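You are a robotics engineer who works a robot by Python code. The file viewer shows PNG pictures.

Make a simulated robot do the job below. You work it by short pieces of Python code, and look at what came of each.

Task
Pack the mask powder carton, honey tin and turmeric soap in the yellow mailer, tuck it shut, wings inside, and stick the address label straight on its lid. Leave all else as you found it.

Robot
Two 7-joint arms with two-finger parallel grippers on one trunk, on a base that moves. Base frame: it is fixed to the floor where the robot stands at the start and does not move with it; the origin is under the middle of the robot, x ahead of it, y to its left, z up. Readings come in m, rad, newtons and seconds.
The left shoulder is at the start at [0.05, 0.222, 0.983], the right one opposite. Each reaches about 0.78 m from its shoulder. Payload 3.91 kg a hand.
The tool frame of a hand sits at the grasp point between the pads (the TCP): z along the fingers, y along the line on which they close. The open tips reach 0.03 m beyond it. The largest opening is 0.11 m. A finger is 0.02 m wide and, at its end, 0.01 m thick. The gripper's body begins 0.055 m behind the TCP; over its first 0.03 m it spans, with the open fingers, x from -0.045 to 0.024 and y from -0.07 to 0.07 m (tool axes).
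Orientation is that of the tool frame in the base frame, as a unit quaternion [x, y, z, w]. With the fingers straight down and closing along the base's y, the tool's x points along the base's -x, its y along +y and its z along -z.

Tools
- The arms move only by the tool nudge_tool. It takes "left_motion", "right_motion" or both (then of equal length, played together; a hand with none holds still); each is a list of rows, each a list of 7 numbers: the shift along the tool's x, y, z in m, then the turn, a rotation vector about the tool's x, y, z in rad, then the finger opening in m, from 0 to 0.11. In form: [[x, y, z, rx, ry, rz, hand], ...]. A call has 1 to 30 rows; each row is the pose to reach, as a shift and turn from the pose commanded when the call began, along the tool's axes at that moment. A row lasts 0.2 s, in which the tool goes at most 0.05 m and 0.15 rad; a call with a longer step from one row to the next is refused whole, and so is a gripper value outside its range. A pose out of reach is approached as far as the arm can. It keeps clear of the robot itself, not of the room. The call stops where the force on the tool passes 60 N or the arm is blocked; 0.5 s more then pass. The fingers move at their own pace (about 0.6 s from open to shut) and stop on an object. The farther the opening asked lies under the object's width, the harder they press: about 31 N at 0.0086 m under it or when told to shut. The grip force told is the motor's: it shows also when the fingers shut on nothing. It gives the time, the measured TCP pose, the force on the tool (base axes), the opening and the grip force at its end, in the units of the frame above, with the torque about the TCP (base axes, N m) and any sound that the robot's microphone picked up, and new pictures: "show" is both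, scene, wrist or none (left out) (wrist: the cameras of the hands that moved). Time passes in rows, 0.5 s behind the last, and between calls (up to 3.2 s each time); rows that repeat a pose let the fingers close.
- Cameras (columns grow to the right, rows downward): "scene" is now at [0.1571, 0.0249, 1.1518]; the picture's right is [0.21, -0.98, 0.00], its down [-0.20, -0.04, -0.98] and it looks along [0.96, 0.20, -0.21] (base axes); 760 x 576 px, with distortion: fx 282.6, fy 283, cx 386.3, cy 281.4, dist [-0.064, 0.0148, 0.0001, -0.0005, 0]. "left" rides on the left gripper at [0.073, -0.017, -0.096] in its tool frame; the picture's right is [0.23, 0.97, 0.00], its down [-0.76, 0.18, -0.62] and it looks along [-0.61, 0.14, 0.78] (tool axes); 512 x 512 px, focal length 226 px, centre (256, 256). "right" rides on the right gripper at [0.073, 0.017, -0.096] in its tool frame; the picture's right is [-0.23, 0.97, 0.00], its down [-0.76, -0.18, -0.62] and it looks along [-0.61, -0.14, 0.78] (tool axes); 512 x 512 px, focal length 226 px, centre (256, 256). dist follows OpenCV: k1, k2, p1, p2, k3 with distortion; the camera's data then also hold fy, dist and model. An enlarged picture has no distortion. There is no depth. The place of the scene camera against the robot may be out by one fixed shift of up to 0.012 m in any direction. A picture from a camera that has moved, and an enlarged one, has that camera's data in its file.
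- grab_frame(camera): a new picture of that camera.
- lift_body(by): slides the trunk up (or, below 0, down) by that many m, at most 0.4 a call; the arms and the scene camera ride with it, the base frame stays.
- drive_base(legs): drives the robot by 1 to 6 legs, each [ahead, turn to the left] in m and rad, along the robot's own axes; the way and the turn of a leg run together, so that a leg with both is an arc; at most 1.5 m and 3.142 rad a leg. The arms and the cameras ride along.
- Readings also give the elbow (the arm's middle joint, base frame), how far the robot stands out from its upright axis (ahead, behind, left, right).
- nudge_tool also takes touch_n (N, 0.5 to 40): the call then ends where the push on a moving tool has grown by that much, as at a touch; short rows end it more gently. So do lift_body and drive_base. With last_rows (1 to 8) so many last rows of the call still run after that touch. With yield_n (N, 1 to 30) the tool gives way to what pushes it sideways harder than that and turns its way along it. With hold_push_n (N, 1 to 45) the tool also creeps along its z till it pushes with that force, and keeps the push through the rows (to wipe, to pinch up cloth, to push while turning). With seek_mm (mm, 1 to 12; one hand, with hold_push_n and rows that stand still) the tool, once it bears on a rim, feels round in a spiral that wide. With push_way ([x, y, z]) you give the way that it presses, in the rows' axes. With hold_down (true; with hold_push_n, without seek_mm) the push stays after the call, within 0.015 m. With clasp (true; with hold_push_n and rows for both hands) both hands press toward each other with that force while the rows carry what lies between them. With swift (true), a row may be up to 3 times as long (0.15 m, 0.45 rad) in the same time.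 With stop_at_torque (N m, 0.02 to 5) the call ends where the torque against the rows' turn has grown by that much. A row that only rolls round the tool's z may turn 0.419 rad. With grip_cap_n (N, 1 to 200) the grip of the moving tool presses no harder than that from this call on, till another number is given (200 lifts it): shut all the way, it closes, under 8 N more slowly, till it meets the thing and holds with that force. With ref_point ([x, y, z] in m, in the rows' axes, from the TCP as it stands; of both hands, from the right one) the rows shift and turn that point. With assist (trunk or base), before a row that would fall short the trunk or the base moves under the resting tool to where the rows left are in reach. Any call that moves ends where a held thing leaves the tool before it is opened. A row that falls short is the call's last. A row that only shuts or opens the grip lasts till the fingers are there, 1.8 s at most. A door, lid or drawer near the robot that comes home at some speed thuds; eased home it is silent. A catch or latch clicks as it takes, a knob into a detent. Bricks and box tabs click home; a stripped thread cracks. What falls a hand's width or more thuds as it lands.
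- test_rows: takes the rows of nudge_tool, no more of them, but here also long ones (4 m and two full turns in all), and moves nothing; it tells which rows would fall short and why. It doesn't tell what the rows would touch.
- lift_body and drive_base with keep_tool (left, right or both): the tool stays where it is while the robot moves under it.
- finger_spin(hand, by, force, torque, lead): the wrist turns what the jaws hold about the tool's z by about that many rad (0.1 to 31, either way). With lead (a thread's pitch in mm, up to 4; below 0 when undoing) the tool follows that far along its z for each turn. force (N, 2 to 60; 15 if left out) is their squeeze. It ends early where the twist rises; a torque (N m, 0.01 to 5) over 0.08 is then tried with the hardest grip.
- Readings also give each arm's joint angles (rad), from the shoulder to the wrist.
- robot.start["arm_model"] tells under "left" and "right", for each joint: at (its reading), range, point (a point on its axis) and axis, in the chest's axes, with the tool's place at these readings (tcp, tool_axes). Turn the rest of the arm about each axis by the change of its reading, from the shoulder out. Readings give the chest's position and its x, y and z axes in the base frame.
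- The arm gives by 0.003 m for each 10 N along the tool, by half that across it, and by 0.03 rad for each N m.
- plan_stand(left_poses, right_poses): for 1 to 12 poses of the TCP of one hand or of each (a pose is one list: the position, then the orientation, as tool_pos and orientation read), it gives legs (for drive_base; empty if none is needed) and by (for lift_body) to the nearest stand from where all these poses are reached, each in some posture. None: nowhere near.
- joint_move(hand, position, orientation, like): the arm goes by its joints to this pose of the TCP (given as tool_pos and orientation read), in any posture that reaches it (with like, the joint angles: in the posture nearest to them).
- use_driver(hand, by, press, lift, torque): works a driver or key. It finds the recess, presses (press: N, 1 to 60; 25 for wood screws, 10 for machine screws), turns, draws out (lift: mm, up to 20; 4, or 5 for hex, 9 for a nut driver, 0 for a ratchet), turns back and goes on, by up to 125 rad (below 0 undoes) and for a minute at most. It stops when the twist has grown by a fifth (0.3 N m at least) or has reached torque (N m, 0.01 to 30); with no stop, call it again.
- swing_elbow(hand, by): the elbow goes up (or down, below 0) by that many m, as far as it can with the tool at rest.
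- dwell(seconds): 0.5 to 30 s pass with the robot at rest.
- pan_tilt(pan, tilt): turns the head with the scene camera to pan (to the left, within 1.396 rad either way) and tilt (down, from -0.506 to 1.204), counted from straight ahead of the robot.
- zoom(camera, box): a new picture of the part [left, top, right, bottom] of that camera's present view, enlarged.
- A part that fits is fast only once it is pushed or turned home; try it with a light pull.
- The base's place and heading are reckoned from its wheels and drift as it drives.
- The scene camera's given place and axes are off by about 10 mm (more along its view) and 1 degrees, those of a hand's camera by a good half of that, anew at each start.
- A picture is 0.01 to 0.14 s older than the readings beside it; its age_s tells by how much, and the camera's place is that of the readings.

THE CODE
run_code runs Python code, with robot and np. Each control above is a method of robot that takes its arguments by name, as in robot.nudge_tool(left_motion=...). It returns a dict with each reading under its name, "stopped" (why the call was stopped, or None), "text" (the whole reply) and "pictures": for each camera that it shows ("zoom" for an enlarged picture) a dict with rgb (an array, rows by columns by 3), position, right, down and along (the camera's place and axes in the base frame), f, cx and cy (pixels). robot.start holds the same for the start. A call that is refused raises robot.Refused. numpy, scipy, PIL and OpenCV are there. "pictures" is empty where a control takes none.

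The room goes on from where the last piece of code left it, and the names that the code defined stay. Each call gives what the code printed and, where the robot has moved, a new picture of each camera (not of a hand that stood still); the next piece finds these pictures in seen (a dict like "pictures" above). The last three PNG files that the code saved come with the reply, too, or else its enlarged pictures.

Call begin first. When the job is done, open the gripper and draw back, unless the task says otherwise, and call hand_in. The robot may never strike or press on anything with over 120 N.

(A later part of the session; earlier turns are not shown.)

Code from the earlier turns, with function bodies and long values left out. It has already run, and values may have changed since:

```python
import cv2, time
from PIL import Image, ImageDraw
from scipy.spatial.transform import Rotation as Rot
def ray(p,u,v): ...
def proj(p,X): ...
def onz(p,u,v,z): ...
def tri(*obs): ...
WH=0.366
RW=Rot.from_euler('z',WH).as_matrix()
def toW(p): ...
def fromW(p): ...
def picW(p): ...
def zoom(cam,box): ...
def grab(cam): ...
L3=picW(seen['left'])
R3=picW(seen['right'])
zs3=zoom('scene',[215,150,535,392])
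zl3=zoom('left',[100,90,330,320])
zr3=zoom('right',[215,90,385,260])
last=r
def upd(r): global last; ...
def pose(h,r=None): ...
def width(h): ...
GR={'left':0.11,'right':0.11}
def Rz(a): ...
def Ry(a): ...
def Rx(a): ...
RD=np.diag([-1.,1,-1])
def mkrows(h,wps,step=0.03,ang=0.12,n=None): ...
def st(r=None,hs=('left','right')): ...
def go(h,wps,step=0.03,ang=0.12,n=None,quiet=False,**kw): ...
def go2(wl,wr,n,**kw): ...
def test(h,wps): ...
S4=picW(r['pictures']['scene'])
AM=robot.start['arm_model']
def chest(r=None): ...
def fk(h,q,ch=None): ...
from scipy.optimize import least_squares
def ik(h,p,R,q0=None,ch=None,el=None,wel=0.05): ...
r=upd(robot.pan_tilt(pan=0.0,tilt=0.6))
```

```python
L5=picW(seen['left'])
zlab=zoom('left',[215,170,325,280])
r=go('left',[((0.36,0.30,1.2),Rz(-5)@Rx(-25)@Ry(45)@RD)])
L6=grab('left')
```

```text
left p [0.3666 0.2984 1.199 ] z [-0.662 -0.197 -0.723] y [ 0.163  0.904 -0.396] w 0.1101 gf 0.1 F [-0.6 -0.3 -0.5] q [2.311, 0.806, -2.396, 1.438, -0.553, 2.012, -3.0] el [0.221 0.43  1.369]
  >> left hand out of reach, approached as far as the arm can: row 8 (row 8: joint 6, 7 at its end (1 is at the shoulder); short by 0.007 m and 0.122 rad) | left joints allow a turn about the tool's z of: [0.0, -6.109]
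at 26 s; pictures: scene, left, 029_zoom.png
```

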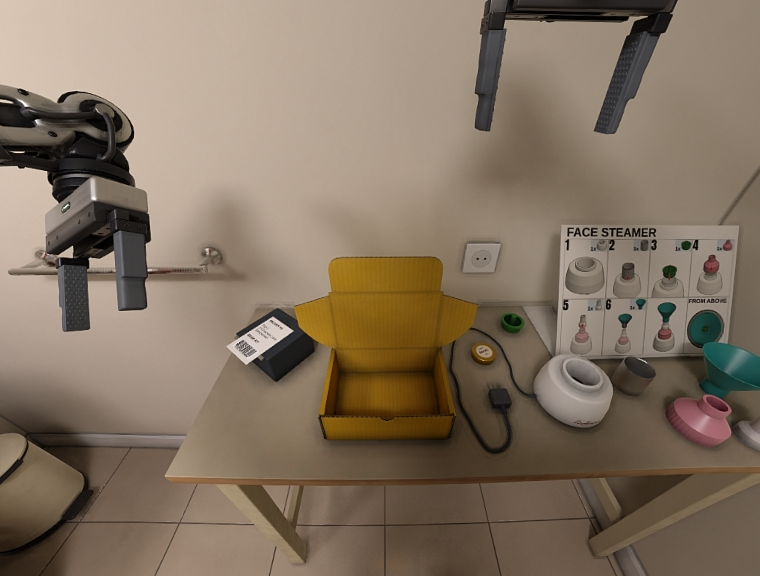

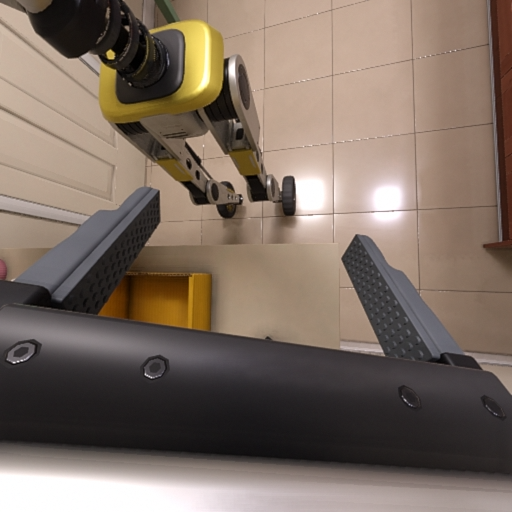

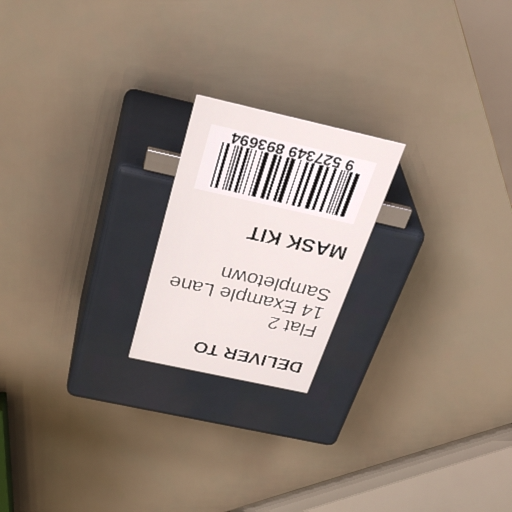

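```python
def quatB(R): return [float(x) for x in Rot.from_matrix(RW@R).as_quat()]
def jmove(h,p,R,like=None):
    kw={} if like is None else {'like':[float(x) for x in like]}
    r=upd(robot.joint_move(hand=h,position=[float(x) for x in fromW(p)],orientation=quatB(R),**kw)); st(r,(h,)); return r
def base():
    b=last['robot x, y, heading']; return toW([b[0],b[1],0])[:2], b[2]-WH
r=go('left',[((0.42,0.28,1.27),Rz(10)@RD)])
r=upd(robot.drive_base(legs=[[0.12,0]])); st(); print(base(),chest())
def sols(h,p,R,ch=None,N=40,el=None,seed=0):
    rng=np.random.default_rng(seed); rg=np.array(AM[h]['range']); out=[]
    for i in range(N):
        q,ep,er,pts=ik(h,np.array(p,float),R,rng.uniform(rg[:,0],rg[:,1]),ch,el=el,wel=0.01)
        if ep<0.003 and er<0.02 and not any(np.abs(q-o[0]).max()<0.25 for o in out): out.append((q,pts[3],np.minimum(q-rg[:,0],rg[:,1]-q).min()))
    for o in sorted(out,key=lambda o:-o[2]): print(o[0].round(2),o[1].round(3),round(o[2],2))
    return out
o=sols('left',(0.648,0.064,0.903),Rz(-28)@RD,el=np.array([0.45,0.3,1.25]))
print()
o=sols('left',(0.46,0.04,0.905),RD,el=np.array([0.35,0.35,1.25]))
```

```text
left p [0.4201 0.2807 1.2719] z [-0.    -0.004 -1.   ] y [-0.172  0.985 -0.004] w 0.1101 gf 0.1 F [-0.2  0.5  0.6] q [2.555, 0.826, -2.199, 1.592, -0.953, 1.726, -2.36] el [0.181 0.431 1.405]
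  >> left joints allow a turn about the tool's z of: [0.698, -5.411]
left p [0.5388 0.2801 1.2707] z [-0.001 -0.006 -1.   ] y [-0.17   0.985 -0.006] w 0.1101 gf 0.1 F [-0.6  0.3 -0.2] q [2.555, 0.827, -2.199, 1.592, -0.953, 1.726, -2.361] el [0.298 0.43  1.404]
right p [ 0.5588 -0.1532  1.3657] z [ 0.  0. -1.] y [-0.  1.  0.] w 0.1101 gf 0.0 F [-0.1  0.5  0.4] q [2.327, 0.433, -1.689, 1.168, -0.991, 2.011, -2.316] el [ 0.372 -0.329  1.421]
(array([ 0.1193, -0.0033]), -0.0030000000000000027) (array([0.1188, 0.0003, 1.2324]), array([[ 1.    ,  0.0019, -0.0005],
       [-0.0019,  1.    , -0.    ],
       [ 0.0005,  0.    ,  1.    ]]))
[ 1.28  0.22 -1.55  1.08  1.34 -1.4   0.38] [0.451 0.268 1.148] 0.61
[ 1.47  0.19 -1.93  1.08  1.67 -1.2   0.4 ] [0.463 0.26  1.197] 0.59
[ 1.14  0.2  -1.3   1.08  1.12 -1.52  0.34] [0.44  0.263 1.115] 0.48
[ 1.02  0.15 -1.04  1.08  0.89 -1.64  0.27] [0.427 0.25  1.085] 0.37
[ 1.39  0.21 -1.77  1.08 -1.61  1.28 -2.74] [0.459 0.266 1.177] 0.26
[ 1.16  0.21 -1.34  1.08 -1.99  1.51 -2.79] [0.442 0.265 1.12 ] 0.21

[ 1.39  0.39 -1.85  1.92 -1.85  1.3  -1.55] [0.447 0.317 1.177] 0.6
[ 1.34  0.4  -1.8   1.92  1.26 -1.35  1.58] [0.443 0.32  1.164] 0.6
[ 1.05  0.42 -1.49  1.92  1.08 -1.6   1.47] [0.414 0.325 1.096] 0.41
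[ 1.73  0.22 -2.23  1.92 -1.63  0.94 -1.48] [0.461 0.272 1.267] 0.34
[ 1.8   0.16 -2.31  1.92  1.57 -0.84  1.67] [0.461 0.255 1.287] 0.26
[ 0.79  0.36 -1.21  1.92  0.89 -1.81  1.33] [0.377 0.311 1.038] 0.19
at 30 s; pictures: scene, right, left
```

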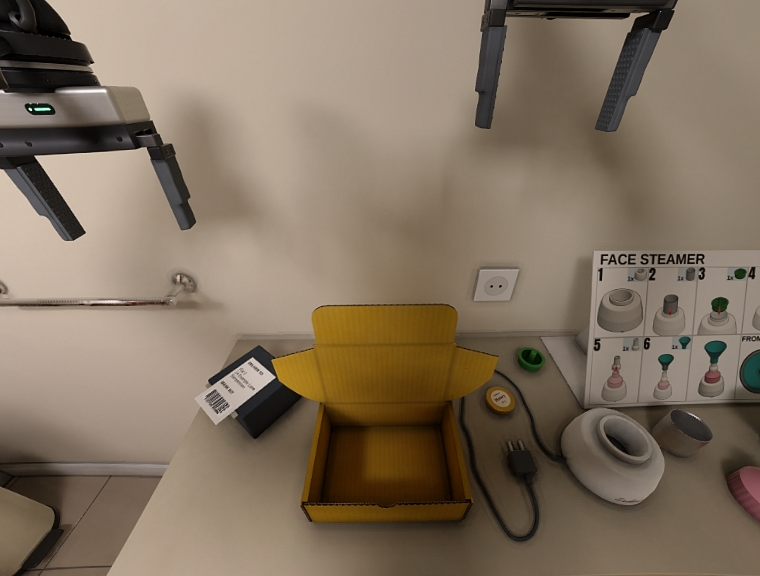

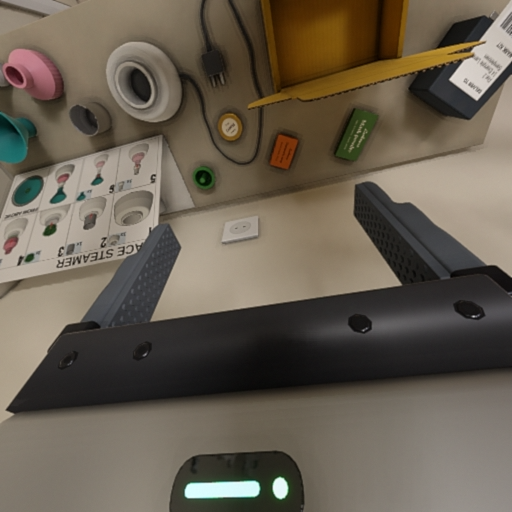

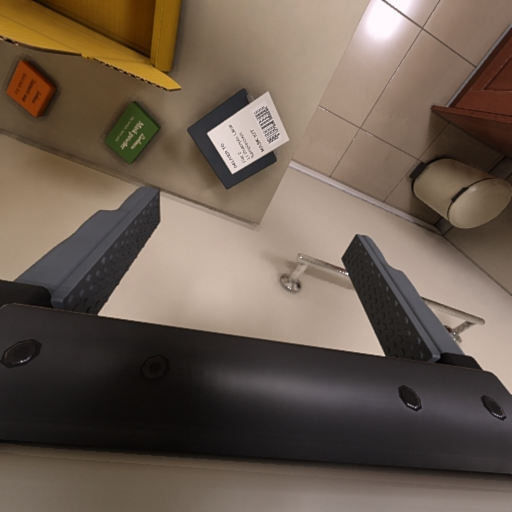

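```python
L7=picW(seen['left']);R7=picW(seen['right']);S7=picW(seen['scene'])
for h,P in(('left',L7),('right',R7)):
    p,R=pose(h)
    print(h,'cam in tool',R.T@(P['position']-p),R.T@P['right'],R.T@P['down'],R.T@P['along'])
    for sy in(-1,1):
        print([proj(P,p+R@np.array([sx*0.01,sy*0.055,0.03])).round(1) for sx in(-1,1)])
zl7=zoom('left',[0,30,180,210])
zr7=zoom('right',[210,50,390,230])
zl7b=zoom('left',[180,75,300,195])
```

```text
left cam in tool [ 0.0722 -0.0161 -0.094 ] [ 0.2262  0.9741 -0.0002] [-0.7621  0.1768 -0.6228] [-0.6067  0.141   0.7824]
[array([165.5, 221.7]), array([165. , 191.8])]
[array([329. , 253.1]), array([342.2, 229.1])]
right cam in tool [ 0.0714  0.0169 -0.0946] [-0.2297  0.9733 -0.0009] [-0.7607 -0.1801 -0.6236] [-0.607  -0.1426  0.7818]
[array([182. , 251.9]), array([168.6, 227.8])]
[array([345.1, 219.7]), array([345.5, 189.7])]
at 30 s; pictures: 036_zoom.png, 037_zoom.png, 038_zoom.png
```

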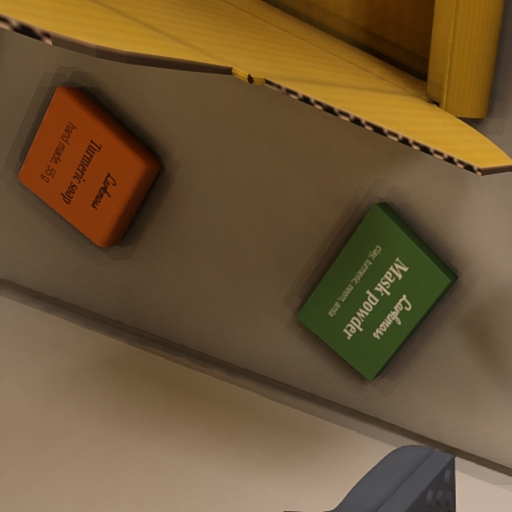

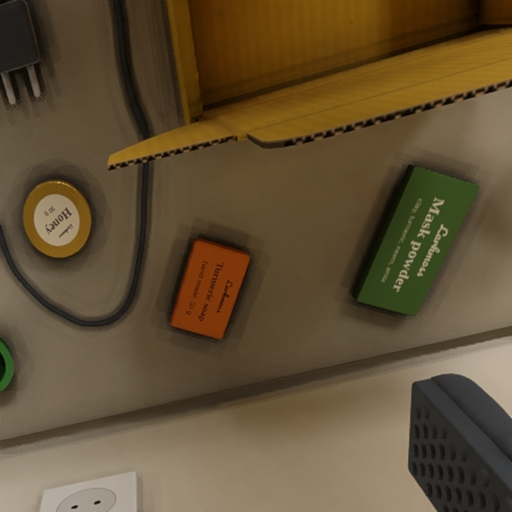

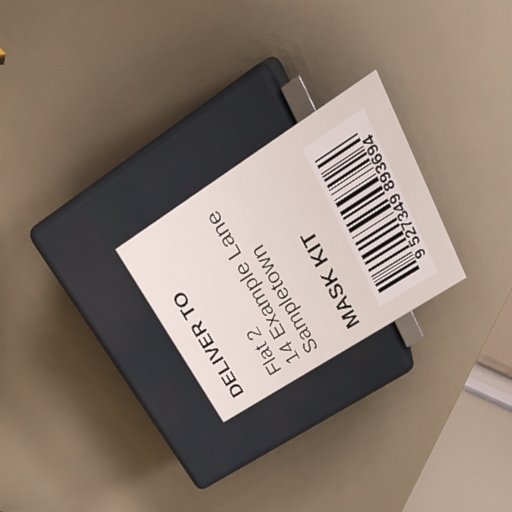

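```python
C=[tri(*o) for o in (((zl7,376,204),(zr7,413,166),(zl3,228,139)),((zl7,457,279),(zr7,480,183),(zl3,270,173)),((zl7,368,380),(zr7,415,315),(zl3,222,235)),((zl7,298,315),(zr7,357,301),(zl3,183,208)))]
for c in C: print('carton',*c)
So=[tri(*o) for o in (((zl7,58,86),(zr7,194,237),(zr3,213,278)),((zl7,146,172),(zr7,251,254),(zr3,263,293)),((zl7,104,248),(zr7,222,340),(zr3,235,365)),((zl7,17,174),(zr7,170,324),(zr3,188,354)))]
for c in So: print('soap',*c)
La=[tri(*o) for o in (((zl7b,376,69),(zlab,196,95),(zl3,450,94),(zs3,83,310)),((zl7b,466,277),(zlab,406,144),(zl3,491,158),(zs3,31,271)),((zl7b,223,423),(zlab,308,393),(zl3,400,227),(zs3,138,204)),((zl7b,116,249),(zlab,128,357),(zl3,357,172),(zs3,190,236)))]
for c in La: print('label',*c)
for n,A in(('c',C),('s',So),('l',La)):
    P=np.array([a[0] for a in A]); print(n,P.mean(0),[ (round(np.linalg.norm(P[i]-P[(i+1)%4]),4), round(np.degrees(np.arctan2(*(P[(i+1)%4]-P[i])[[1,0]])),1)) for i in range(4)])
print(tri((zr7,56,220),(zr3,85,265),(zs3,631,284)))
```

```text
carton [0.5905 0.0609 0.8781] [0.0014, 0.0006, 0.0015]
carton [0.6151 0.1125 0.8763] [0.0025, 0.0007, 0.0031]
carton [0.7028 0.0647 0.8835] [0.0014, 0.001, 0.0023]
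carton [0.6788 0.0163 0.882 ] [0.0031, 0.0004, 0.0027]
soap [ 0.5995 -0.1099  0.8818] [0.0008, 0.0003, 0.0009]
soap [ 0.6232 -0.068   0.8823] [0.0024, 0.0013, 0.0017]
soap [ 0.6846 -0.1007  0.8809] [0.0022, 0.0012, 0.0015]
soap [ 0.6605 -0.1421  0.8833] [0.0032, 0.0004, 0.0028]
label [0.4853 0.2725 0.9341] [0.0057, 0.0024, 0.0051, 0.0089]
label [0.5333 0.3354 0.9317] [0.0056, 0.0035, 0.0059, 0.0097]
label [0.6269 0.2647 0.9316] [0.0044, 0.0047, 0.0054, 0.0065]
label [0.5771 0.2023 0.9345] [0.0043, 0.0039, 0.0049, 0.0059]
c [0.6468 0.0636 0.88  ] [(np.float64(0.0573), np.float64(64.5)), (np.float64(0.1001), np.float64(-28.6)), (np.float64(0.054), np.float64(-116.4)), (np.float64(0.099), np.float64(153.2))]
s [ 0.6419 -0.1052  0.8821] [(np.float64(0.0481), np.float64(60.5)), (np.float64(0.0695), np.float64(-28.0)), (np.float64(0.0479), np.float64(-120.2)), (np.float64(0.069), np.float64(152.2))]
l [0.5556 0.2687 0.933 ] [(np.float64(0.0791), np.float64(52.6)), (np.float64(0.1173), np.float64(-37.1)), (np.float64(0.0798), np.float64(-128.6)), (np.float64(0.1156), np.float64(142.6))]
(array([ 0.5619, -0.2129,  0.8866]), [0.0008, 0.0009, 0.0014])
at 30 s; pictures: none, as the robot has not moved
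```

```python
TG={'label':(np.array([0.5556,0.2687,0.933]),0.075),'carton':(np.array([0.6468,0.0636,0.882]),0.06),'soap':(np.array([0.642,-0.105,0.882]),0.045),'tin':(np.array([0.562,-0.213,0.886]),0.03)}
CAL=[]
import os
def zoomat(cam,P,X,rad):
    uv=proj(P,X); d=(np.array(X)-P['position'])@P['along']
    H,Wd=P['rgb'].shape[:2]
    if d<0.02 or not(5<uv[0]<Wd-5 and 5<uv[1]<H-5): return None
    s=np.clip(1.5*rad*P['f']/d,43,250); sx=s*Wd/H
    u=np.clip(uv[0],sx,Wd-sx); v=np.clip(uv[1],s,H-s)
    return zoom(cam,[u-sx,v-s,u+sx,v+s])
def calshot(cam):
    P=grab(cam); e={'cam':cam,'P':P,'z':{},'pose':pose(cam) if cam!='scene' else None,'head':last['head pan, tilt']}
    for k,(X,rad) in TG.items():
        zz=zoomat(cam,P,X,rad)
        if zz is not None: e['z'][k]=zz
    CAL.append(e)
def sheet(ims,name='sheet.png',cols=4,sz=256):
    rows=(len(ims)+cols-1)//cols; out=np.zeros((rows*sz,cols*sz,3),np.uint8)
    for i,im in enumerate(ims): out[i//cols*sz:(i//cols+1)*sz,i%cols*sz:(i%cols+1)*sz]=cv2.resize(im,(sz,sz),interpolation=cv2.INTER_AREA)
    Image.fromarray(out).save(name)
calshot('left');calshot('right');calshot('scene')
LP=[((0.42,0.27,1.12),RD),((0.50,0.27,1.12),Rz(-20)@Ry(20)@RD),((0.55,0.25,1.22),Ry(25)@RD),((0.55,0.17,1.23),Rz(50)@Ry(15)@RD),((0.56,0.14,1.23),Rz(100)@Ry(5)@RD),((0.58,0.2,1.23),Rz(160)@Ry(10)@RD),((0.56,0.2,1.23),Rz(70)@Rx(20)@RD),((0.55,0.22,1.23),Rz(0)@Rx(-20)@RD)]
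for p,R in LP:
    r=go('left',[(p,R)],quiet=True); print(pose('left')[0],r['left_joint angles']); calshot('left')
sheet([e['P']['rgb'] for e in CAL])
```

```text
[0.4191 0.2706 1.1183] [2.435, 1.271, -2.189, 2.342, -1.255, 1.569, -2.142]
[0.5021 0.2693 1.1199] [2.171, 0.853, -2.147, 1.778, -1.063, 1.726, -2.714]
[0.5469 0.2497 1.22  ] [2.218, 0.646, -2.089, 1.33, -0.822, 1.969, -2.531]
[0.5537 0.1701 1.2309] [2.381, 0.609, -2.173, 1.511, -0.674, 1.562, -1.566]
[0.5584 0.1394 1.2306] [2.45, 0.525, -2.183, 1.613, -0.794, 1.415, -0.585]
[0.581  0.2006 1.2295] [2.45, 0.698, -2.175, 1.672, -1.007, 1.398, 0.424]
[0.5598 0.2011 1.2294] [2.203, 0.517, -2.004, 1.33, -0.894, 1.943, -1.189]
[0.5504 0.2186 1.2302] [2.098, 0.965, -1.696, 1.674, -0.983, 1.602, -2.365]
at 47 s; pictures: scene, left, sheet.png
```

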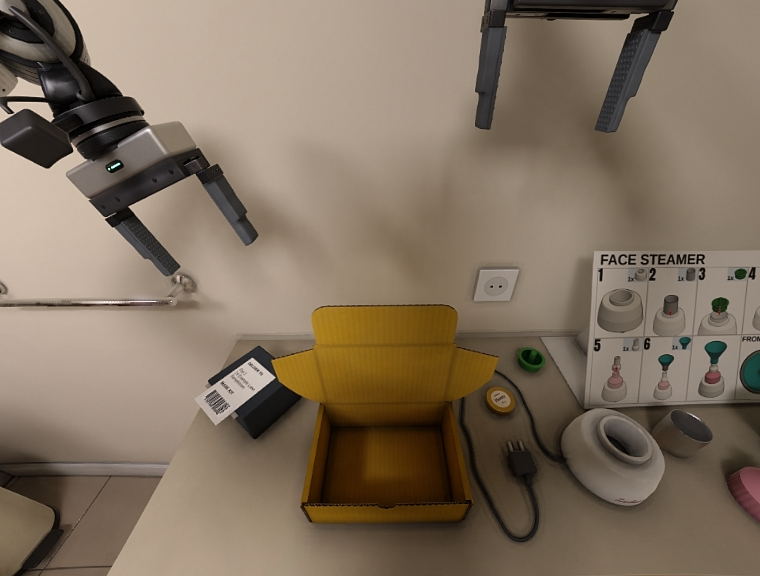

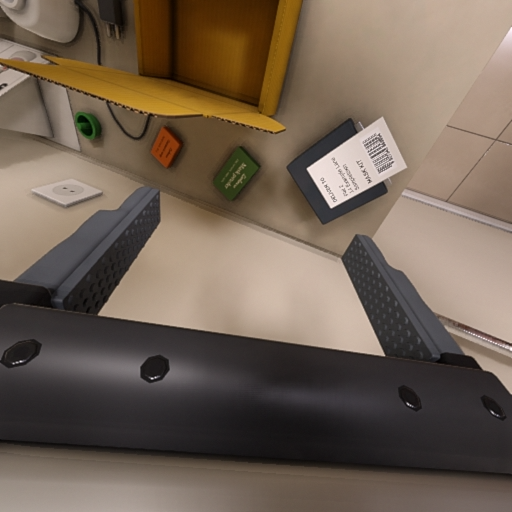

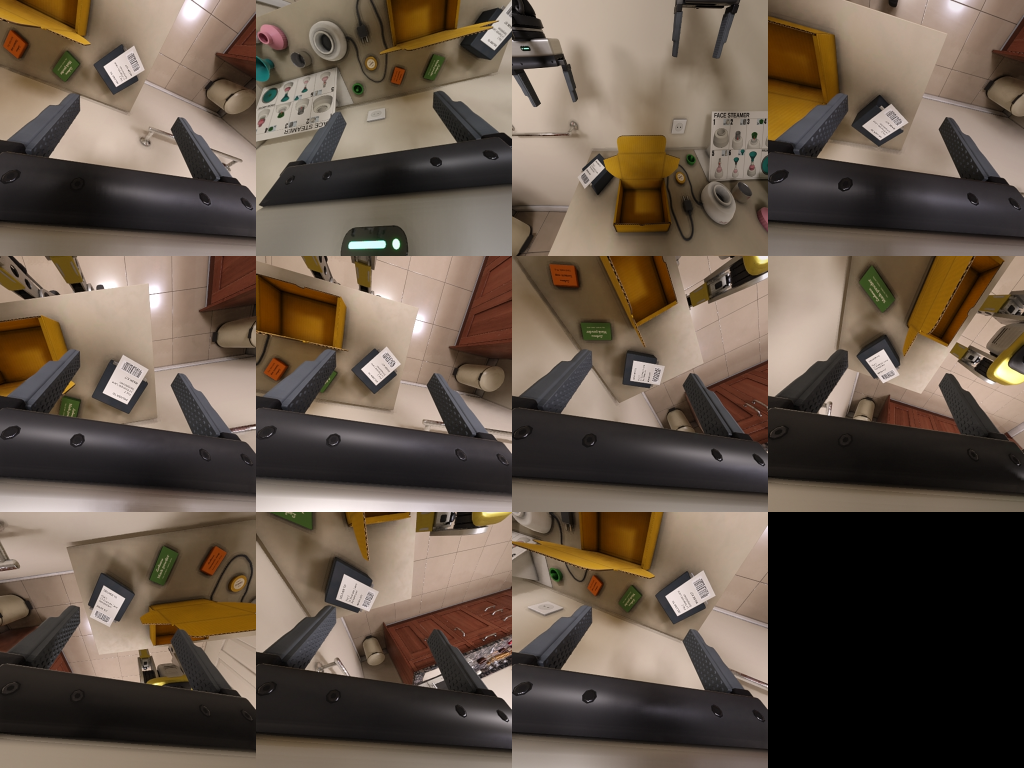

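```python
r=go('left',[((0.47,0.33,1.25),RD)],quiet=True)
RP=[((0.56,-0.18,1.23),Ry(15)@RD),((0.56,-0.10,1.23),Rz(40)@Ry(15)@RD),((0.57,-0.08,1.24),Rz(85)@Ry(5)@RD),((0.56,-0.15,1.24),Rz(20)@Rx(20)@RD),((0.56,-0.10,1.23),Rz(-40)@Ry(15)@RD),((0.56,-0.10,1.23),Rz(-100)@Ry(15)@RD),((0.58,-0.14,1.23),Rz(-160)@Ry(5)@RD),((0.55,-0.2,1.23),Rz(-80)@RD),((0.47,-0.24,1.14),Ry(5)@RD)]
n0=len(CAL)
for p,R in RP:
    r=go('right',[(p,R)],quiet=True); print(pose('right')[0],r['right_joint angles']); calshot('right')
r=go('right',[((0.47,-0.3,1.25),RD)],quiet=True)
for pan,tilt in((0,0.9),(0.5,0.8),(-0.5,0.8),(0,0.7)):
    upd(robot.pan_tilt(pan=pan,tilt=tilt)); calshot('scene')
sheet([e['P']['rgb'] for e in CAL[n0:]])
```

```text
[ 0.5594 -0.1816  1.2283] [2.175, 0.555, -1.92, 1.382, -0.888, 1.852, -2.349]
[ 0.5614 -0.0976  1.23  ] [2.112, 0.297, -1.798, 1.295, -0.99, 1.909, -2.864]
[ 0.5632 -0.0917  1.2327] [1.972, 0.318, -1.546, 1.335, -1.189, 2.002, -3.011]
[ 0.5588 -0.1515  1.2398] [1.962, 0.721, -1.524, 1.517, -0.97, 1.707, -2.567]
[ 0.5594 -0.0988  1.2306] [2.066, 0.485, -1.717, 1.4, -0.89, 1.716, -1.489]
[ 0.5612 -0.1004  1.2301] [2.243, 0.6, -1.892, 1.637, -0.911, 1.381, -0.449]
[ 0.5799 -0.1403  1.2307] [2.419, 0.489, -2.159, 1.573, -0.89, 1.414, 0.485]
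[ 0.5488 -0.2     1.2302] [2.314, 0.721, -1.969, 1.665, -1.021, 1.648, -0.895]
[ 0.4712 -0.2391  1.139 ] [2.138, 1.04, -1.901, 2.077, -1.171, 1.637, -2.143]
at 74 s; pictures: scene, right, left, sheet.png
```

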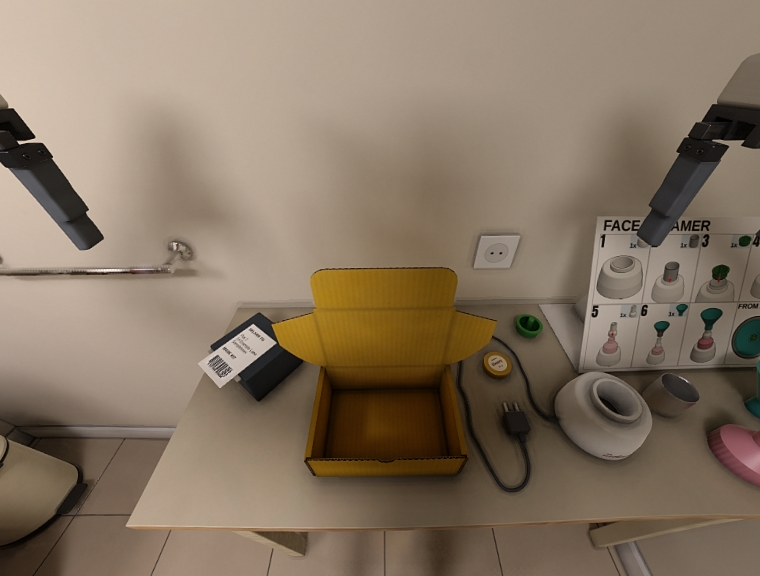

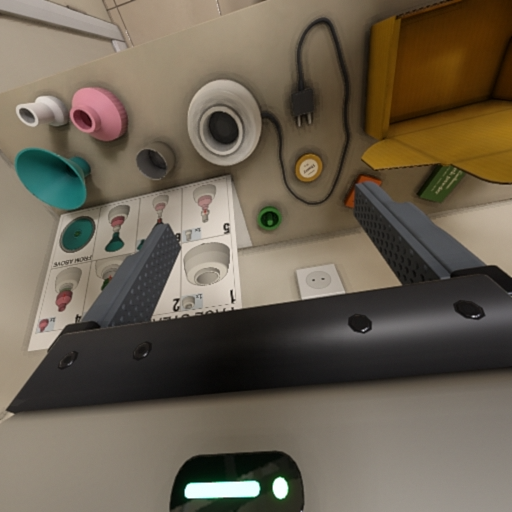

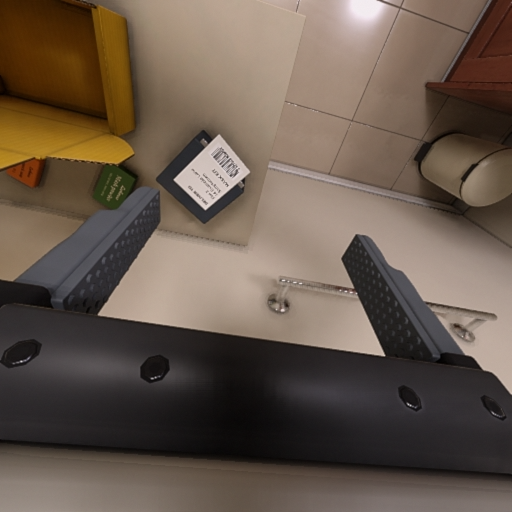

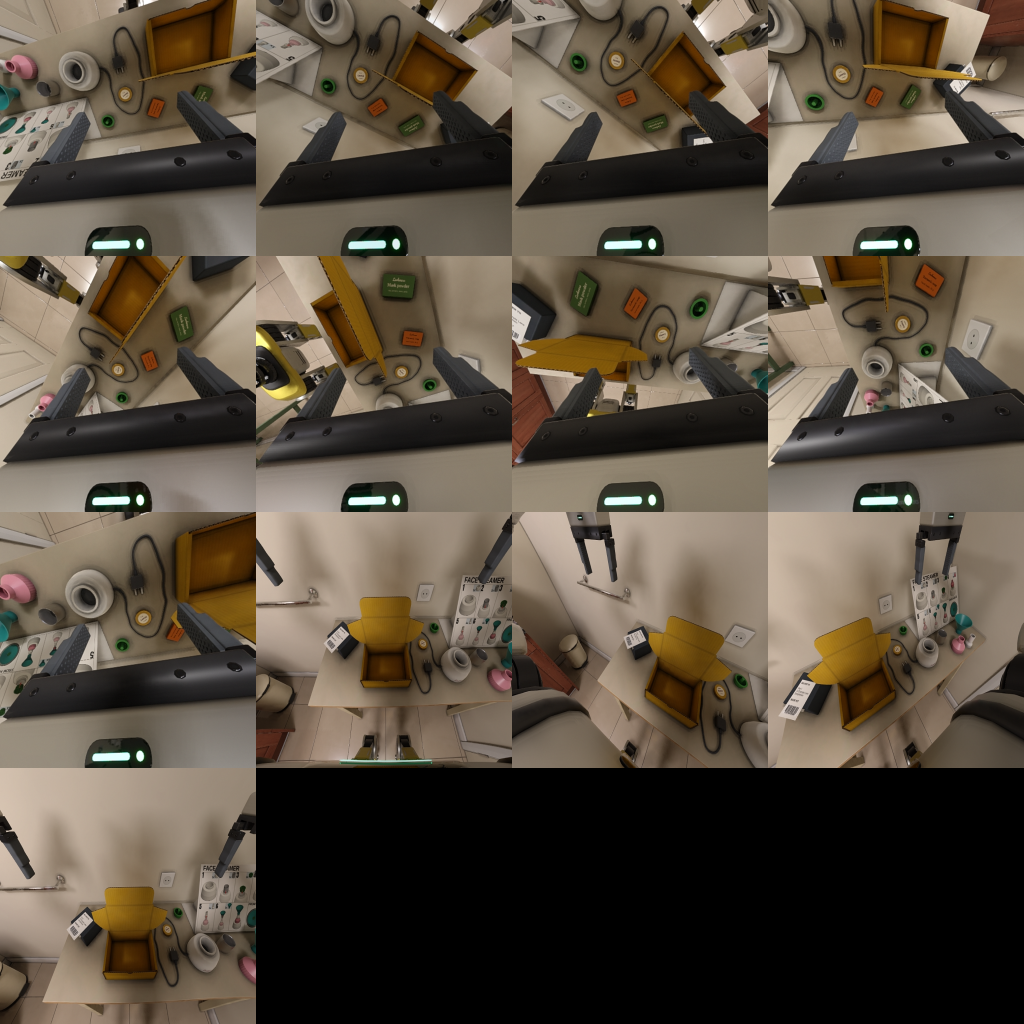

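```python
def ortho(P,c,half,n=200,ax=(np.array([0,-1.,0]),np.array([-1.,0,0]))):
    t=(np.arange(n)+0.5)/n*2*half-half
    U,V=np.meshgrid(t,t); X=np.array(c)+U[...,None]*ax[0]+V[...,None]*ax[1]
    uv=proj(P,X.reshape(-1,3)).reshape(n,n,2).astype(np.float32)
    return cv2.remap(P['rgb'],uv[...,0],uv[...,1],cv2.INTER_LINEAR)
def o2w(c,half,n,px,ax=(np.array([0,-1.,0]),np.array([-1.,0,0]))):
    u=(px[0]+0.5)/n*2*half-half; v=(px[1]+0.5)/n*2*half-half
    return np.array(c)+u*ax[0]+v*ax[1]
OBS=[]
REF={'label':0,'carton':6,'soap':11,'tin':11}
for k,(X,rad) in TG.items():
    half=rad+0.025; n=int(half*2/0.0005)
    ref=cv2.cvtColor(ortho(CAL[REF[k]]['z'][k],X,half,n),cv2.COLOR_RGB2GRAY).astype(np.float32)
    m={'label':0.04,'carton':0.026,'soap':0.02,'tin':0.018}[k]; mp=int(m/0.0005); c=n//2
    T=cv2.GaussianBlur(ref,(0,0),1.5)[c-mp:c+mp,c-mp:c+mp]
    out=[]
    for i,e in enumerate(CAL):
        if k not in e['z']: continue
        im=cv2.GaussianBlur(cv2.cvtColor(ortho(e['z'][k],X,half,n),cv2.COLOR_RGB2GRAY).astype(np.float32),(0,0),1.5)
        res=cv2.matchTemplate(im,T,cv2.TM_CCOEFF_NORMED); _,mx,_,loc=cv2.minMaxLoc(res)
        Wm=np.array([[1,0,loc[0]],[0,1,loc[1]]],np.float32)
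        try: cc,Wm=cv2.findTransformECC(T,im,Wm,cv2.MOTION_AFFINE,(3,100,1e-6),None,1)
        except Exception as ex: cc=0
        ok=cc>0.88 and np.abs(Wm[:,:2]-np.eye(2)).max()<0.12
        out.append((i,round(cc,2),ok))
        if ok:
            pts=[(mp,mp)] if k!='label' else [(mp*0.4,mp*0.4),(mp*1.6,mp*0.4),(mp*1.6,mp*1.6),(mp*0.4,mp*1.6)]
            for j,pt in enumerate(pts):
                w=o2w(X,half,n,Wm@np.array([*pt,1])); OBS.append((i,k+str(j),k,proj(e['z'][k],w)))
    print(k,[(a,b) for a,b,c_ in out if c_],'bad',[(a,b) for a,b,c_ in out if not c_])
def corr(P,x):
    q=dict(P); A=np.array([P['right'],P['down'],P['along']]).T
    U,_,Vt=np.linalg.svd(A); A=U@Vt
    q['position']=P['position']+A@x[:3]; A2=A@Rot.from_rotvec(x[3:6]).as_matrix()
    q['right'],q['down'],q['along']=A2.T
    return q
names=sorted(set(o[1] for o in OBS)); cams=['left','right','scene']
def resid(x):
    out=[]
    for i,nm,k,uv in OBS:
        e=CAL[i]; c=cams.index(e['cam']); P=corr(e['z'][k],x[c*6:c*6+6]); X=x[18+3*names.index(nm):21+3*names.index(nm)]
        d=(X-P['position'])@P['along']
        out.append((proj(P,X)-uv)/P['f']*d*1000)
    return np.concatenate(out+[x[:18]*np.tile([1/0.008]*3+[1/0.015]*3,3)*0.7])
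x0=np.concatenate([np.zeros(18)]+[TG[nm[:-1]][0] for nm in names])
s=least_squares(resid,x0,loss='soft_l1')
print('rms mm',np.sqrt((resid(s.x)[:-18]**2).mean()), np.abs(resid(s.x)).max())
CC={c:s.x[i*6:i*6+6] for i,c in enumerate(cams)}; print(CC)
for i,nm in enumerate(names): print(nm,s.x[18+3*i:21+3*i])
cov=np.linalg.inv(s.jac.T@s.jac); print(np.sqrt(np.diag(cov))[:24])
```

```text
label [(0, 1.0), (2, 0.99), (3, 0.98), (4, 1.0), (5, 1.0), (6, 1.0), (7, 0.99), (8, 1.0), (9, 0.99), (10, 1.0), (20, 0.99), (21, 0.98), (22, 0.98), (23, 0.99)] bad [(1, 0.81), (12, 0.4), (13, 0.81), (14, 0.63)]
carton [(0, 1.0), (1, 0.99), (6, 1.0), (7, 1.0), (8, 0.99), (10, 0.98), (12, 0.99), (13, 0.99), (14, 0.99), (15, 0.99), (16, 0.99), (17, 0.99)] bad [(2, 0.5), (3, 0), (4, 0.87), (5, 0.48), (11, 0.72), (19, 0.44), (20, 0.47), (21, 0.49), (22, 0.32), (23, 0.47)]
soap [(0, 0.91), (1, 1.0), (5, 0.92), (6, 0.94), (8, 0.93), (10, 0.93), (11, 1.0), (12, 1.0), (13, 1.0), (14, 1.0), (15, 0.98), (16, 0.99), (17, 0.99), (18, 1.0)] bad [(2, 0.59), (3, 0), (4, 0.54), (19, 0.77), (20, 0.56), (21, 0.48), (22, 0.54), (23, 0.56)]
tin [(1, 1.0), (2, 0.95), (8, 0.96), (11, 1.0), (12, 1.0), (13, 1.0), (14, 1.0), (15, 1.0), (16, 1.0), (17, 0.99), (18, 1.0), (19, 0.99), (20, 0.96), (21, 0.97), (22, 0.96), (23, 0.96)] bad [(10, 0.55)]
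rms mm 0.48570462325468555 1.4306944936695025
{'left': array([-0.002 , -0.0003,  0.0146,  0.0106,  0.    , -0.0133]), 'right': array([-0.0025,  0.0036,  0.007 ,  0.0001,  0.0053, -0.0088]), 'scene': array([-0.0032, -0.0047, -0.0107, -0.0105,  0.0018,  0.0051])}
carton0 [0.6495 0.0648 0.8738]
label0 [0.5813 0.2879 0.9371]
label1 [0.5819 0.2418 0.937 ]
label2 [0.5357 0.2414 0.9373]
label3 [0.5351 0.2874 0.9374]
soap0 [ 0.6475 -0.1081  0.8752]
tin0 [ 0.5686 -0.2176  0.8745]
[0.0007 0.0013 0.0009 0.0031 0.0016 0.0013 0.0019 0.0018 0.0015 0.004  0.0039 0.0023 0.0017 0.0025 0.001  0.0046 0.0027 0.002  0.0005 0.0004 0.0012 0.0004
 0.0005 0.0013]
at 74 s; pictures: none, as the robot has not moved
```

```python
def zoom(cam,box): return corr(picW(robot.zoom(camera=cam,box=[int(b) for b in box])['pictures']['zoom']),CC[cam])
def grab(cam): return corr(picW(robot.grab_frame(camera=cam)['pictures'][cam]),CC[cam])
def sn(cam): return corr(picW(seen[cam]),CC[cam])
cl=lambda P:corr(P,CC['left']); cr=lambda P:corr(P,CC['right']); cs=lambda P:corr(P,CC['scene'])
for h in('left','right'):
    P=grab(h);p,R=pose(h)
    for sy in(-1,1): print(h,[proj(P,p+R@np.array([sx*0.01,sy*0.055,0.03])).round(1) for sx in(-1,1)])
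a,b=cl(zl7),cr(zr7)
C=[tri(*o) for o in (((a,376,204),(b,413,166)),((a,457,279),(b,480,183)),((a,368,380),(b,415,315)),((a,298,315),(b,357,301)))]
print(C)
zs8=zoom('scene',[265,255,515,490])
zr8=zoom('right',[340,0,512,190])
zl8=zoom('left',[0,0,190,190])
def sv(im,name): Image.fromarray(im).save(name)
```

```text
left [array([159.8, 220.9]), array([159. , 187.4])]
left [array([338.8, 257.7]), array([354.4, 231.5])]
right [array([180.2, 244.5]), array([166.6, 218.7])]
right [array([349.7, 212.7]), array([351. , 180.7])]
[(array([0.5961, 0.0581, 0.8705]), [0.0003, 0.0003]), (array([0.6191, 0.1105, 0.8677]), [0.0002, 0.0002]), (array([0.7081, 0.0636, 0.8742]), [0.0001, 0.0001]), (array([0.6848, 0.0149, 0.8719]), [0.0012, 0.0012])]
at 74 s; pictures: 169_zoom.png, 170_zoom.png, 171_zoom.png
```

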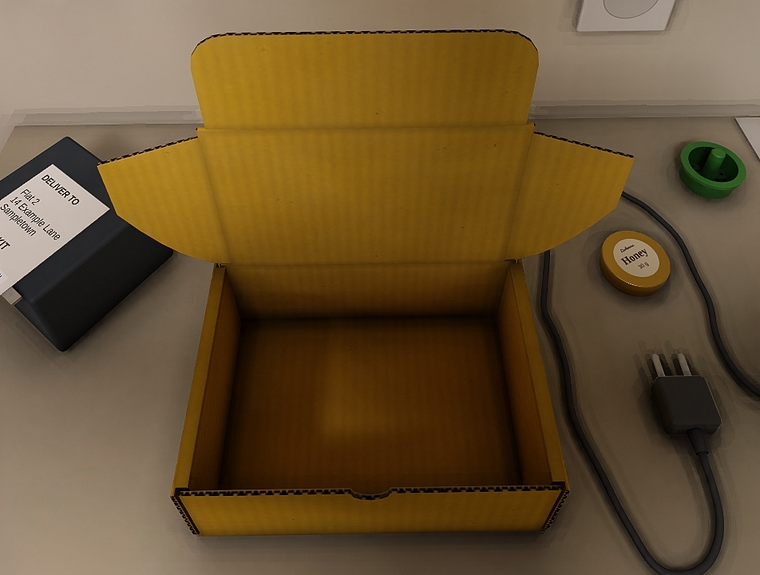

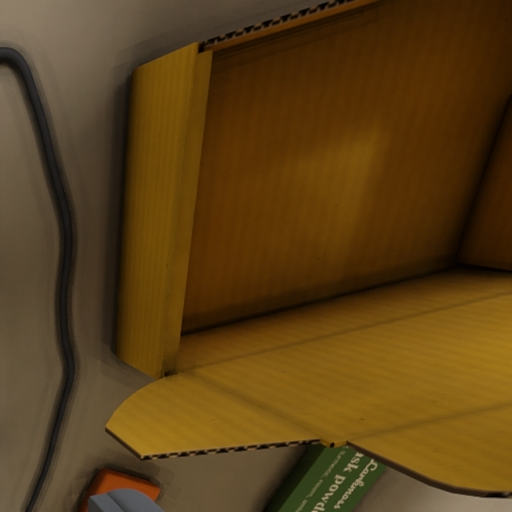

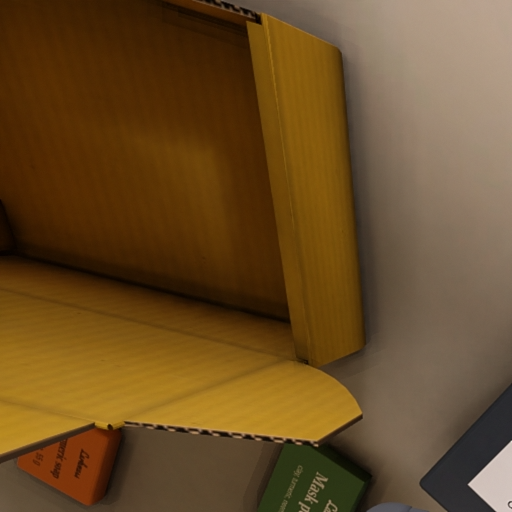

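```python
for n,o in dict(
 FLt=((zs8,172,489),(zl8,268,14)),FRt=((zs8,570,489),(zr8,197,43)),
 FLi=((zs8,191,487),(zl8,247,21)),FRi=((zs8,551,487),(zr8,213,50)),
 FLb=((zs8,194,534),(zl8,341,47)),FRb=((zs8,547,529),(zr8,134,68)),
 BLt=((zs8,214,266),(zl8,309,364)),BRt=((zs8,523,262),(zr8,162,377)),
 lidL=((zs8,196,125),(zl8,122,426)),lidR=((zs8,534,122),(zr8,323,444)),
 wL1=((zs8,96,163),(zl8,319,445)),wR1=((zs8,634,155),(zr8,141,459)),
 wL2=((zs8,118,217),(zl8,362,417)),wR2=((zs8,619,209),(zr8,106,427)),
 floorBL=((zs8,242,319),(zr8,457,265)),floorBR=((zs8,496,317),(zl8,14,252))).items():
    print(n,*tri(*o))
def onx(p,u,v,x):
    o,d=ray(p,u,v); return o+d*(x-o[0])/d[0]
def ony(p,u,v,y):
    o,d=ray(p,u,v); return o+d*(y-o[1])/d[1]
for uv in [(365,32),(191,62),(539,60),(199,122),(529,120),(206,135),(225,262),(522,133),(508,258),(196,137),(96,163),(118,217),(160,247),(213,263),(365,127),(365,262)]: print(uv,onx(zs8,*uv,0.527))
print(tri((zl8,363,349),(cl(zl7),478,119)))
print('tin',onz(zs8,601,258,0.8745),onz(zs8,671,260,0.8745))
```

```text
FLt [0.3832 0.112  0.9413] [0.0019, 0.0019]
FRt [ 0.3846 -0.1073  0.9364] [0.0003, 0.0003]
FLi [0.3862 0.1019 0.9386] [0.0005, 0.0005]
FRi [ 0.3878 -0.0979  0.9316] [0.001, 0.001]
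FLb [0.3815 0.1117 0.8692] [0.0009, 0.0009]
FRb [ 0.384  -0.1073  0.8633] [0.0003, 0.0003]
BLt [0.5235 0.1117 0.941 ] [0.0003, 0.0003]
BRt [ 0.5272 -0.1071  0.9375] [0.0009, 0.0009]
lidL [0.527  0.1024 1.0764] [0.0021, 0.0021]
lidR [ 0.5309 -0.0953  1.0732] [0.0018, 0.0018]
wL1 [0.5256 0.1664 1.0486] [0.0002, 0.0002]
wR1 [ 0.5305 -0.1602  1.0461] [0.0001, 0.0001]
wL2 [0.525  0.1649 0.9981] [0.0013, 0.0013]
wR2 [ 0.5274 -0.1608  0.9987] [0.0013, 0.0013]
floorBL [0.5225 0.1012 0.8671] [0.0007, 0.0007]
floorBR [ 0.5223 -0.0958  0.8691] [0.0005, 0.0005]
(365, 32) [0.527  0.0037 1.146 ]
(191, 62) [0.527  0.0955 1.1269]
(539, 60) [ 0.527  -0.0881  1.1264]
(199, 122) [0.527  0.099  1.0818]
(529, 120) [ 0.527  -0.0897  1.0812]
(206, 135) [0.527  0.0968 1.071 ]
(225, 262) [0.527  0.1048 0.9399]
(522, 133) [ 0.527  -0.0873  1.0704]
(508, 258) [ 0.527  -0.0962  0.9416]
(196, 137) [0.527  0.1029 1.0694]
(96, 163) [0.527  0.1671 1.0472]
(118, 217) [0.527  0.1672 0.9935]
(160, 247) [0.527  0.1468 0.9591]
(213, 263) [0.527  0.1134 0.9388]
(365, 127) [0.527  0.0043 1.0765]
(365, 262) [0.527  0.0054 0.9383]
(array([0.5313, 0.1042, 0.8524]), [0.0002, 0.0002])
tin [ 0.5695 -0.1889  0.8745] [ 0.567  -0.2459  0.8745]
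at 74 s; pictures: none, as the robot has not moved
```

```python
r=go('left',[((0.40,0.24,1.05),RD,0.03),((0.40,0.24,0.915),RD,0.03)])
r=go('left',[((0.40,0.24,0.875),RD,0.03)],step=0.002,touch_n=2.5)
r=go('left',[((0.40,0.24,0.93),RD,0.03)])
```

```text
left p [0.3979 0.2415 0.9158] z [-0.004  0.003 -1.   ] y [-0.     1.     0.003] w 0.0299 gf 0.0 F [0.2 0.3 0.9] q [1.634, 1.147, -2.189, 2.356, -1.969, 1.169, -1.855] el [0.306 0.486 1.224]
  >> left joints allow a turn about the tool's z of: [1.222, -4.887]
STOPPED: stopped in row 15 (left hand): the force on the tool changed by as much as was asked; the commanded pose now lies on the row's line, as far along as the tool got
left p [0.4011 0.2403 0.8892] z [-0.001  0.004 -1.   ] y [-0.     1.     0.004] w 0.0299 gf 0.1 F [-0.5 -0.9  1. ] q [1.559, 1.105, -2.203, 2.304, -2.039, 1.117, -1.827] el [0.32  0.481 1.216]
  >> left joints allow a turn about the tool's z of: [1.222, -4.887] | stopped in row 15 (left hand): the force on the tool changed by as much as was asked; the commanded pose now lies on the row's line, as far along as the tool got
left p [0.3999 0.2398 0.9307] z [-0.001 -0.008 -1.   ] y [-0.     1.    -0.008] w 0.0299 gf 0.1 F [-0.5  0.4  0.4] q [1.623, 1.183, -2.115, 2.382, -1.927, 1.216, -1.883] el [0.3   0.491 1.226]
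  >> left joints allow a turn about the tool's z of: [1.222, -4.887]
at 81 s; pictures: scene, left
```

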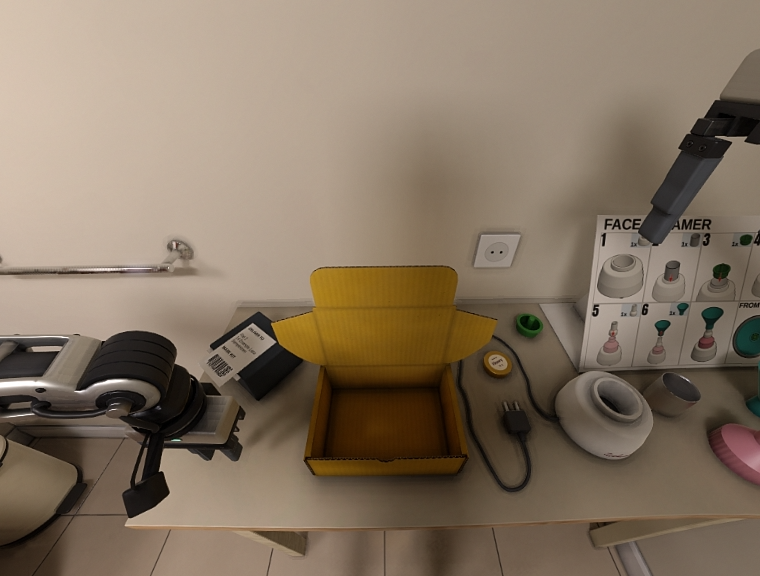

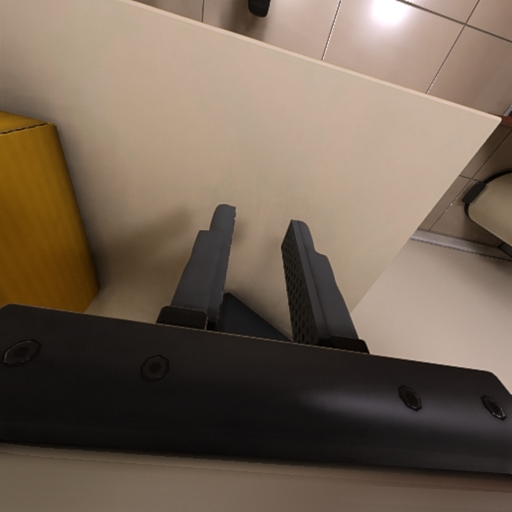

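```python
TZ=0.859
def box_edges(lo,hi):
    c=np.array([[x,y,z] for x in(lo[0],hi[0]) for y in(lo[1],hi[1]) for z in(lo[2],hi[2])])
    return [(c[i],c[j]) for i in range(8) for j in range(i+1,8) if (np.abs(c[i]-c[j])>1e-9).sum()==1]
def draw(P,segs,name=None,im=None,col=(0,255,0)):
    im=P['rgb'].copy() if im is None else im
    for a,b in segs:
        pa,pb=proj(P,a),proj(P,b)
        if np.abs([pa,pb]).max()<5000: cv2.line(im,tuple(int(round(v)) for v in pa),tuple(int(round(v)) for v in pb),col,1,cv2.LINE_AA)
    if name: sv(im,name)
    return im
def handsegs(h,p=None,R=None):
    if p is None: p,R=pose(h)
    sy=-1 if h=='left' else 1
    E=box_edges((-0.045,-0.07,-0.11),(0.024,0.07,-0.055))+box_edges((0.06,sy*0.017-0.025,-0.135),(0.11,sy*0.017+0.025,-0.085))
    return [(p+R@a,p+R@b) for a,b in E]
z1=zoom('scene',[40,320,320,540]); draw(z1,handsegs('left'),'a.png')
r=go('left',[((0.40,0.24,1.05),RD,0.08),((0.45,0.22,1.22),Rz(-28)@RD,0.08)])
z2=zoom('scene',[0,0,330,250]); draw(z2,handsegs('left'),'b.png')
```

```text
left p [0.4492 0.221  1.2201] z [ 0.002  0.004 -1.   ] y [0.467 0.884 0.004] w 0.0807 gf 0.1 F [-0.6  0.7 -0.8] q [2.183, 1.004, -1.609, 2.077, -1.042, 1.822, -2.492] el [0.317 0.466 1.328]
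  >> left joints allow a turn about the tool's z of: [0.524, -5.76]
at 84 s; pictures: scene, left, a.png, b.png
```

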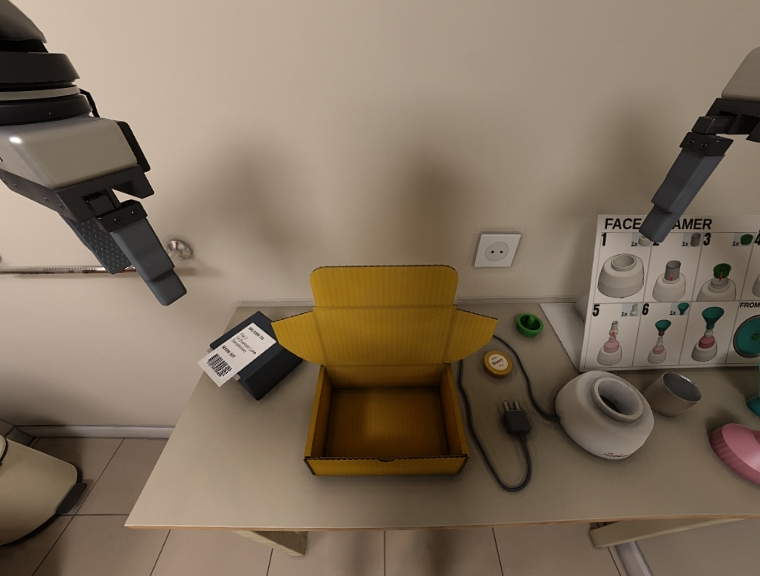

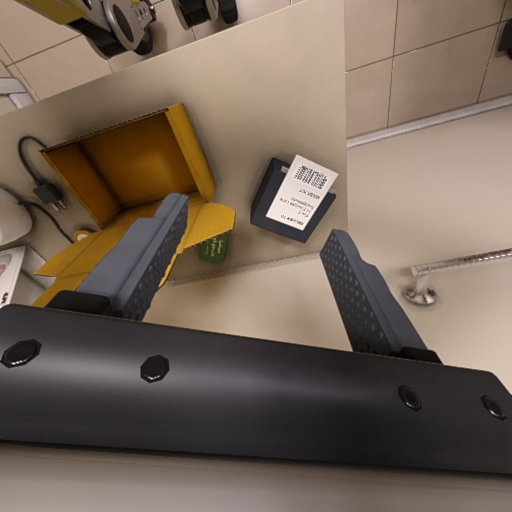

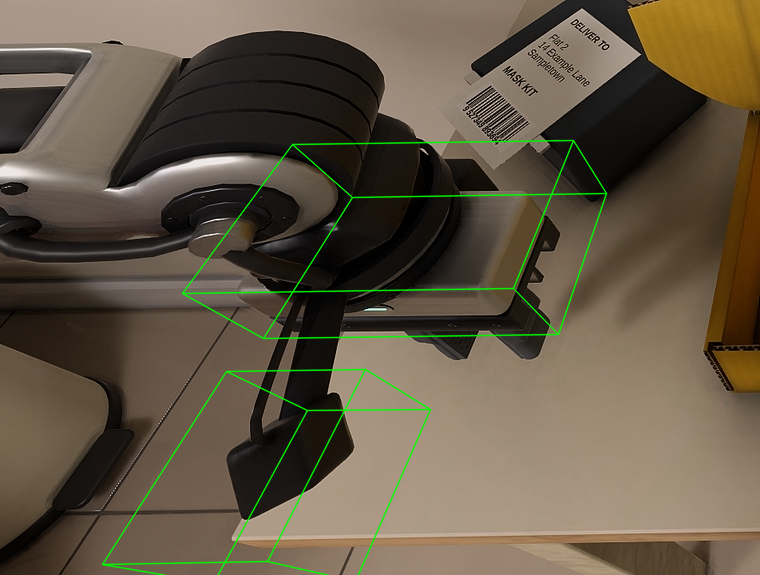

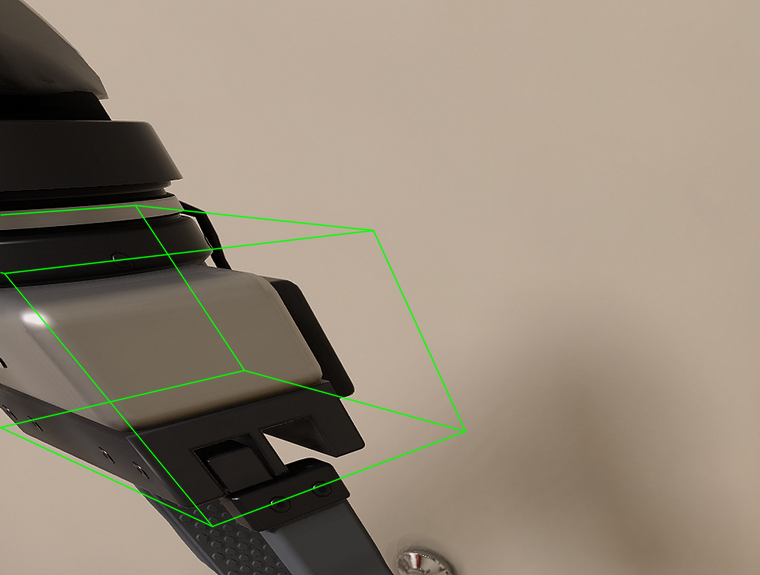

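```python
def lidpts():
    P=[(0.529,y,z) for y in np.linspace(-0.09,0.096,20) for z in np.linspace(0.94,1.146,21)]
    P+=[(0.529,y,z) for y in np.linspace(-0.16,0.167,34) for z in np.linspace(0.97,1.06,10)]
    return np.array(P)
LPTS=lidpts()
def segd(P,a,b):
    t=np.clip((P-a)@(b-a)/((b-a)@(b-a)),0,1); return np.linalg.norm(P-a-t[:,None]*(b-a),axis=1).min()
def clear(h,q=None):
    t,R,pts,ax=fk(h,last[h+'_joint angles'] if q is None else q); sy=-1 if h=='left' else 1
    return dict(fore=round(segd(LPTS,pts[3],pts[5])-0.05,3),hand=round(segd(LPTS,pts[5],t-0.1*R[:,2])-0.055,3),cam=round(np.linalg.norm(LPTS-(t+R@[0.082,sy*0.017,-0.11]),axis=1).min()-0.028,3),body=round(segd(LPTS,t+R@[0,-0.06,-0.07],t+R@[0,0.06,-0.07])-0.03,3))
Rc=Rz(-27)@RD
pc=np.array([0.657,0.059,0.8915])
test('left',[((0.657,0.059,1.2),Rc),(pc,Rc)])
r=go('left',[((0.60,0.14,1.21),Rc,0.08),((0.657,0.059,1.19),Rc),((0.657,0.059,1.02),Rc)])
print(clear('left'))
q,ep,er,pts=ik('left',pc,Rc); print(q,pts[3],clear('left',q))
```

```text
every row is in reach
left p [0.6541 0.0578 1.0195] z [-0.002 -0.004 -1.   ] y [ 0.458  0.889 -0.004] w 0.0807 gf 0.2 F [ 1.   1.1 -0.3] q [1.662, 0.229, -1.801, 1.155, -1.398, 1.412, -2.712] el [0.465 0.272 1.25 ]
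  >> left joints allow a turn about the tool's z of: [0.175, -5.934]
{'fore': np.float64(0.055), 'hand': np.float64(0.072), 'cam': np.float64(0.018), 'body': np.float64(0.069)}
[ 1.4332  0.1556 -1.8896  0.9949 -1.4999  1.2119 -2.7626] [0.4638 0.2489 1.1814] {'fore': np.float64(0.013), 'hand': np.float64(0.073), 'cam': np.float64(0.019), 'body': np.float64(0.071)}
at 87 s; pictures: scene, left
```

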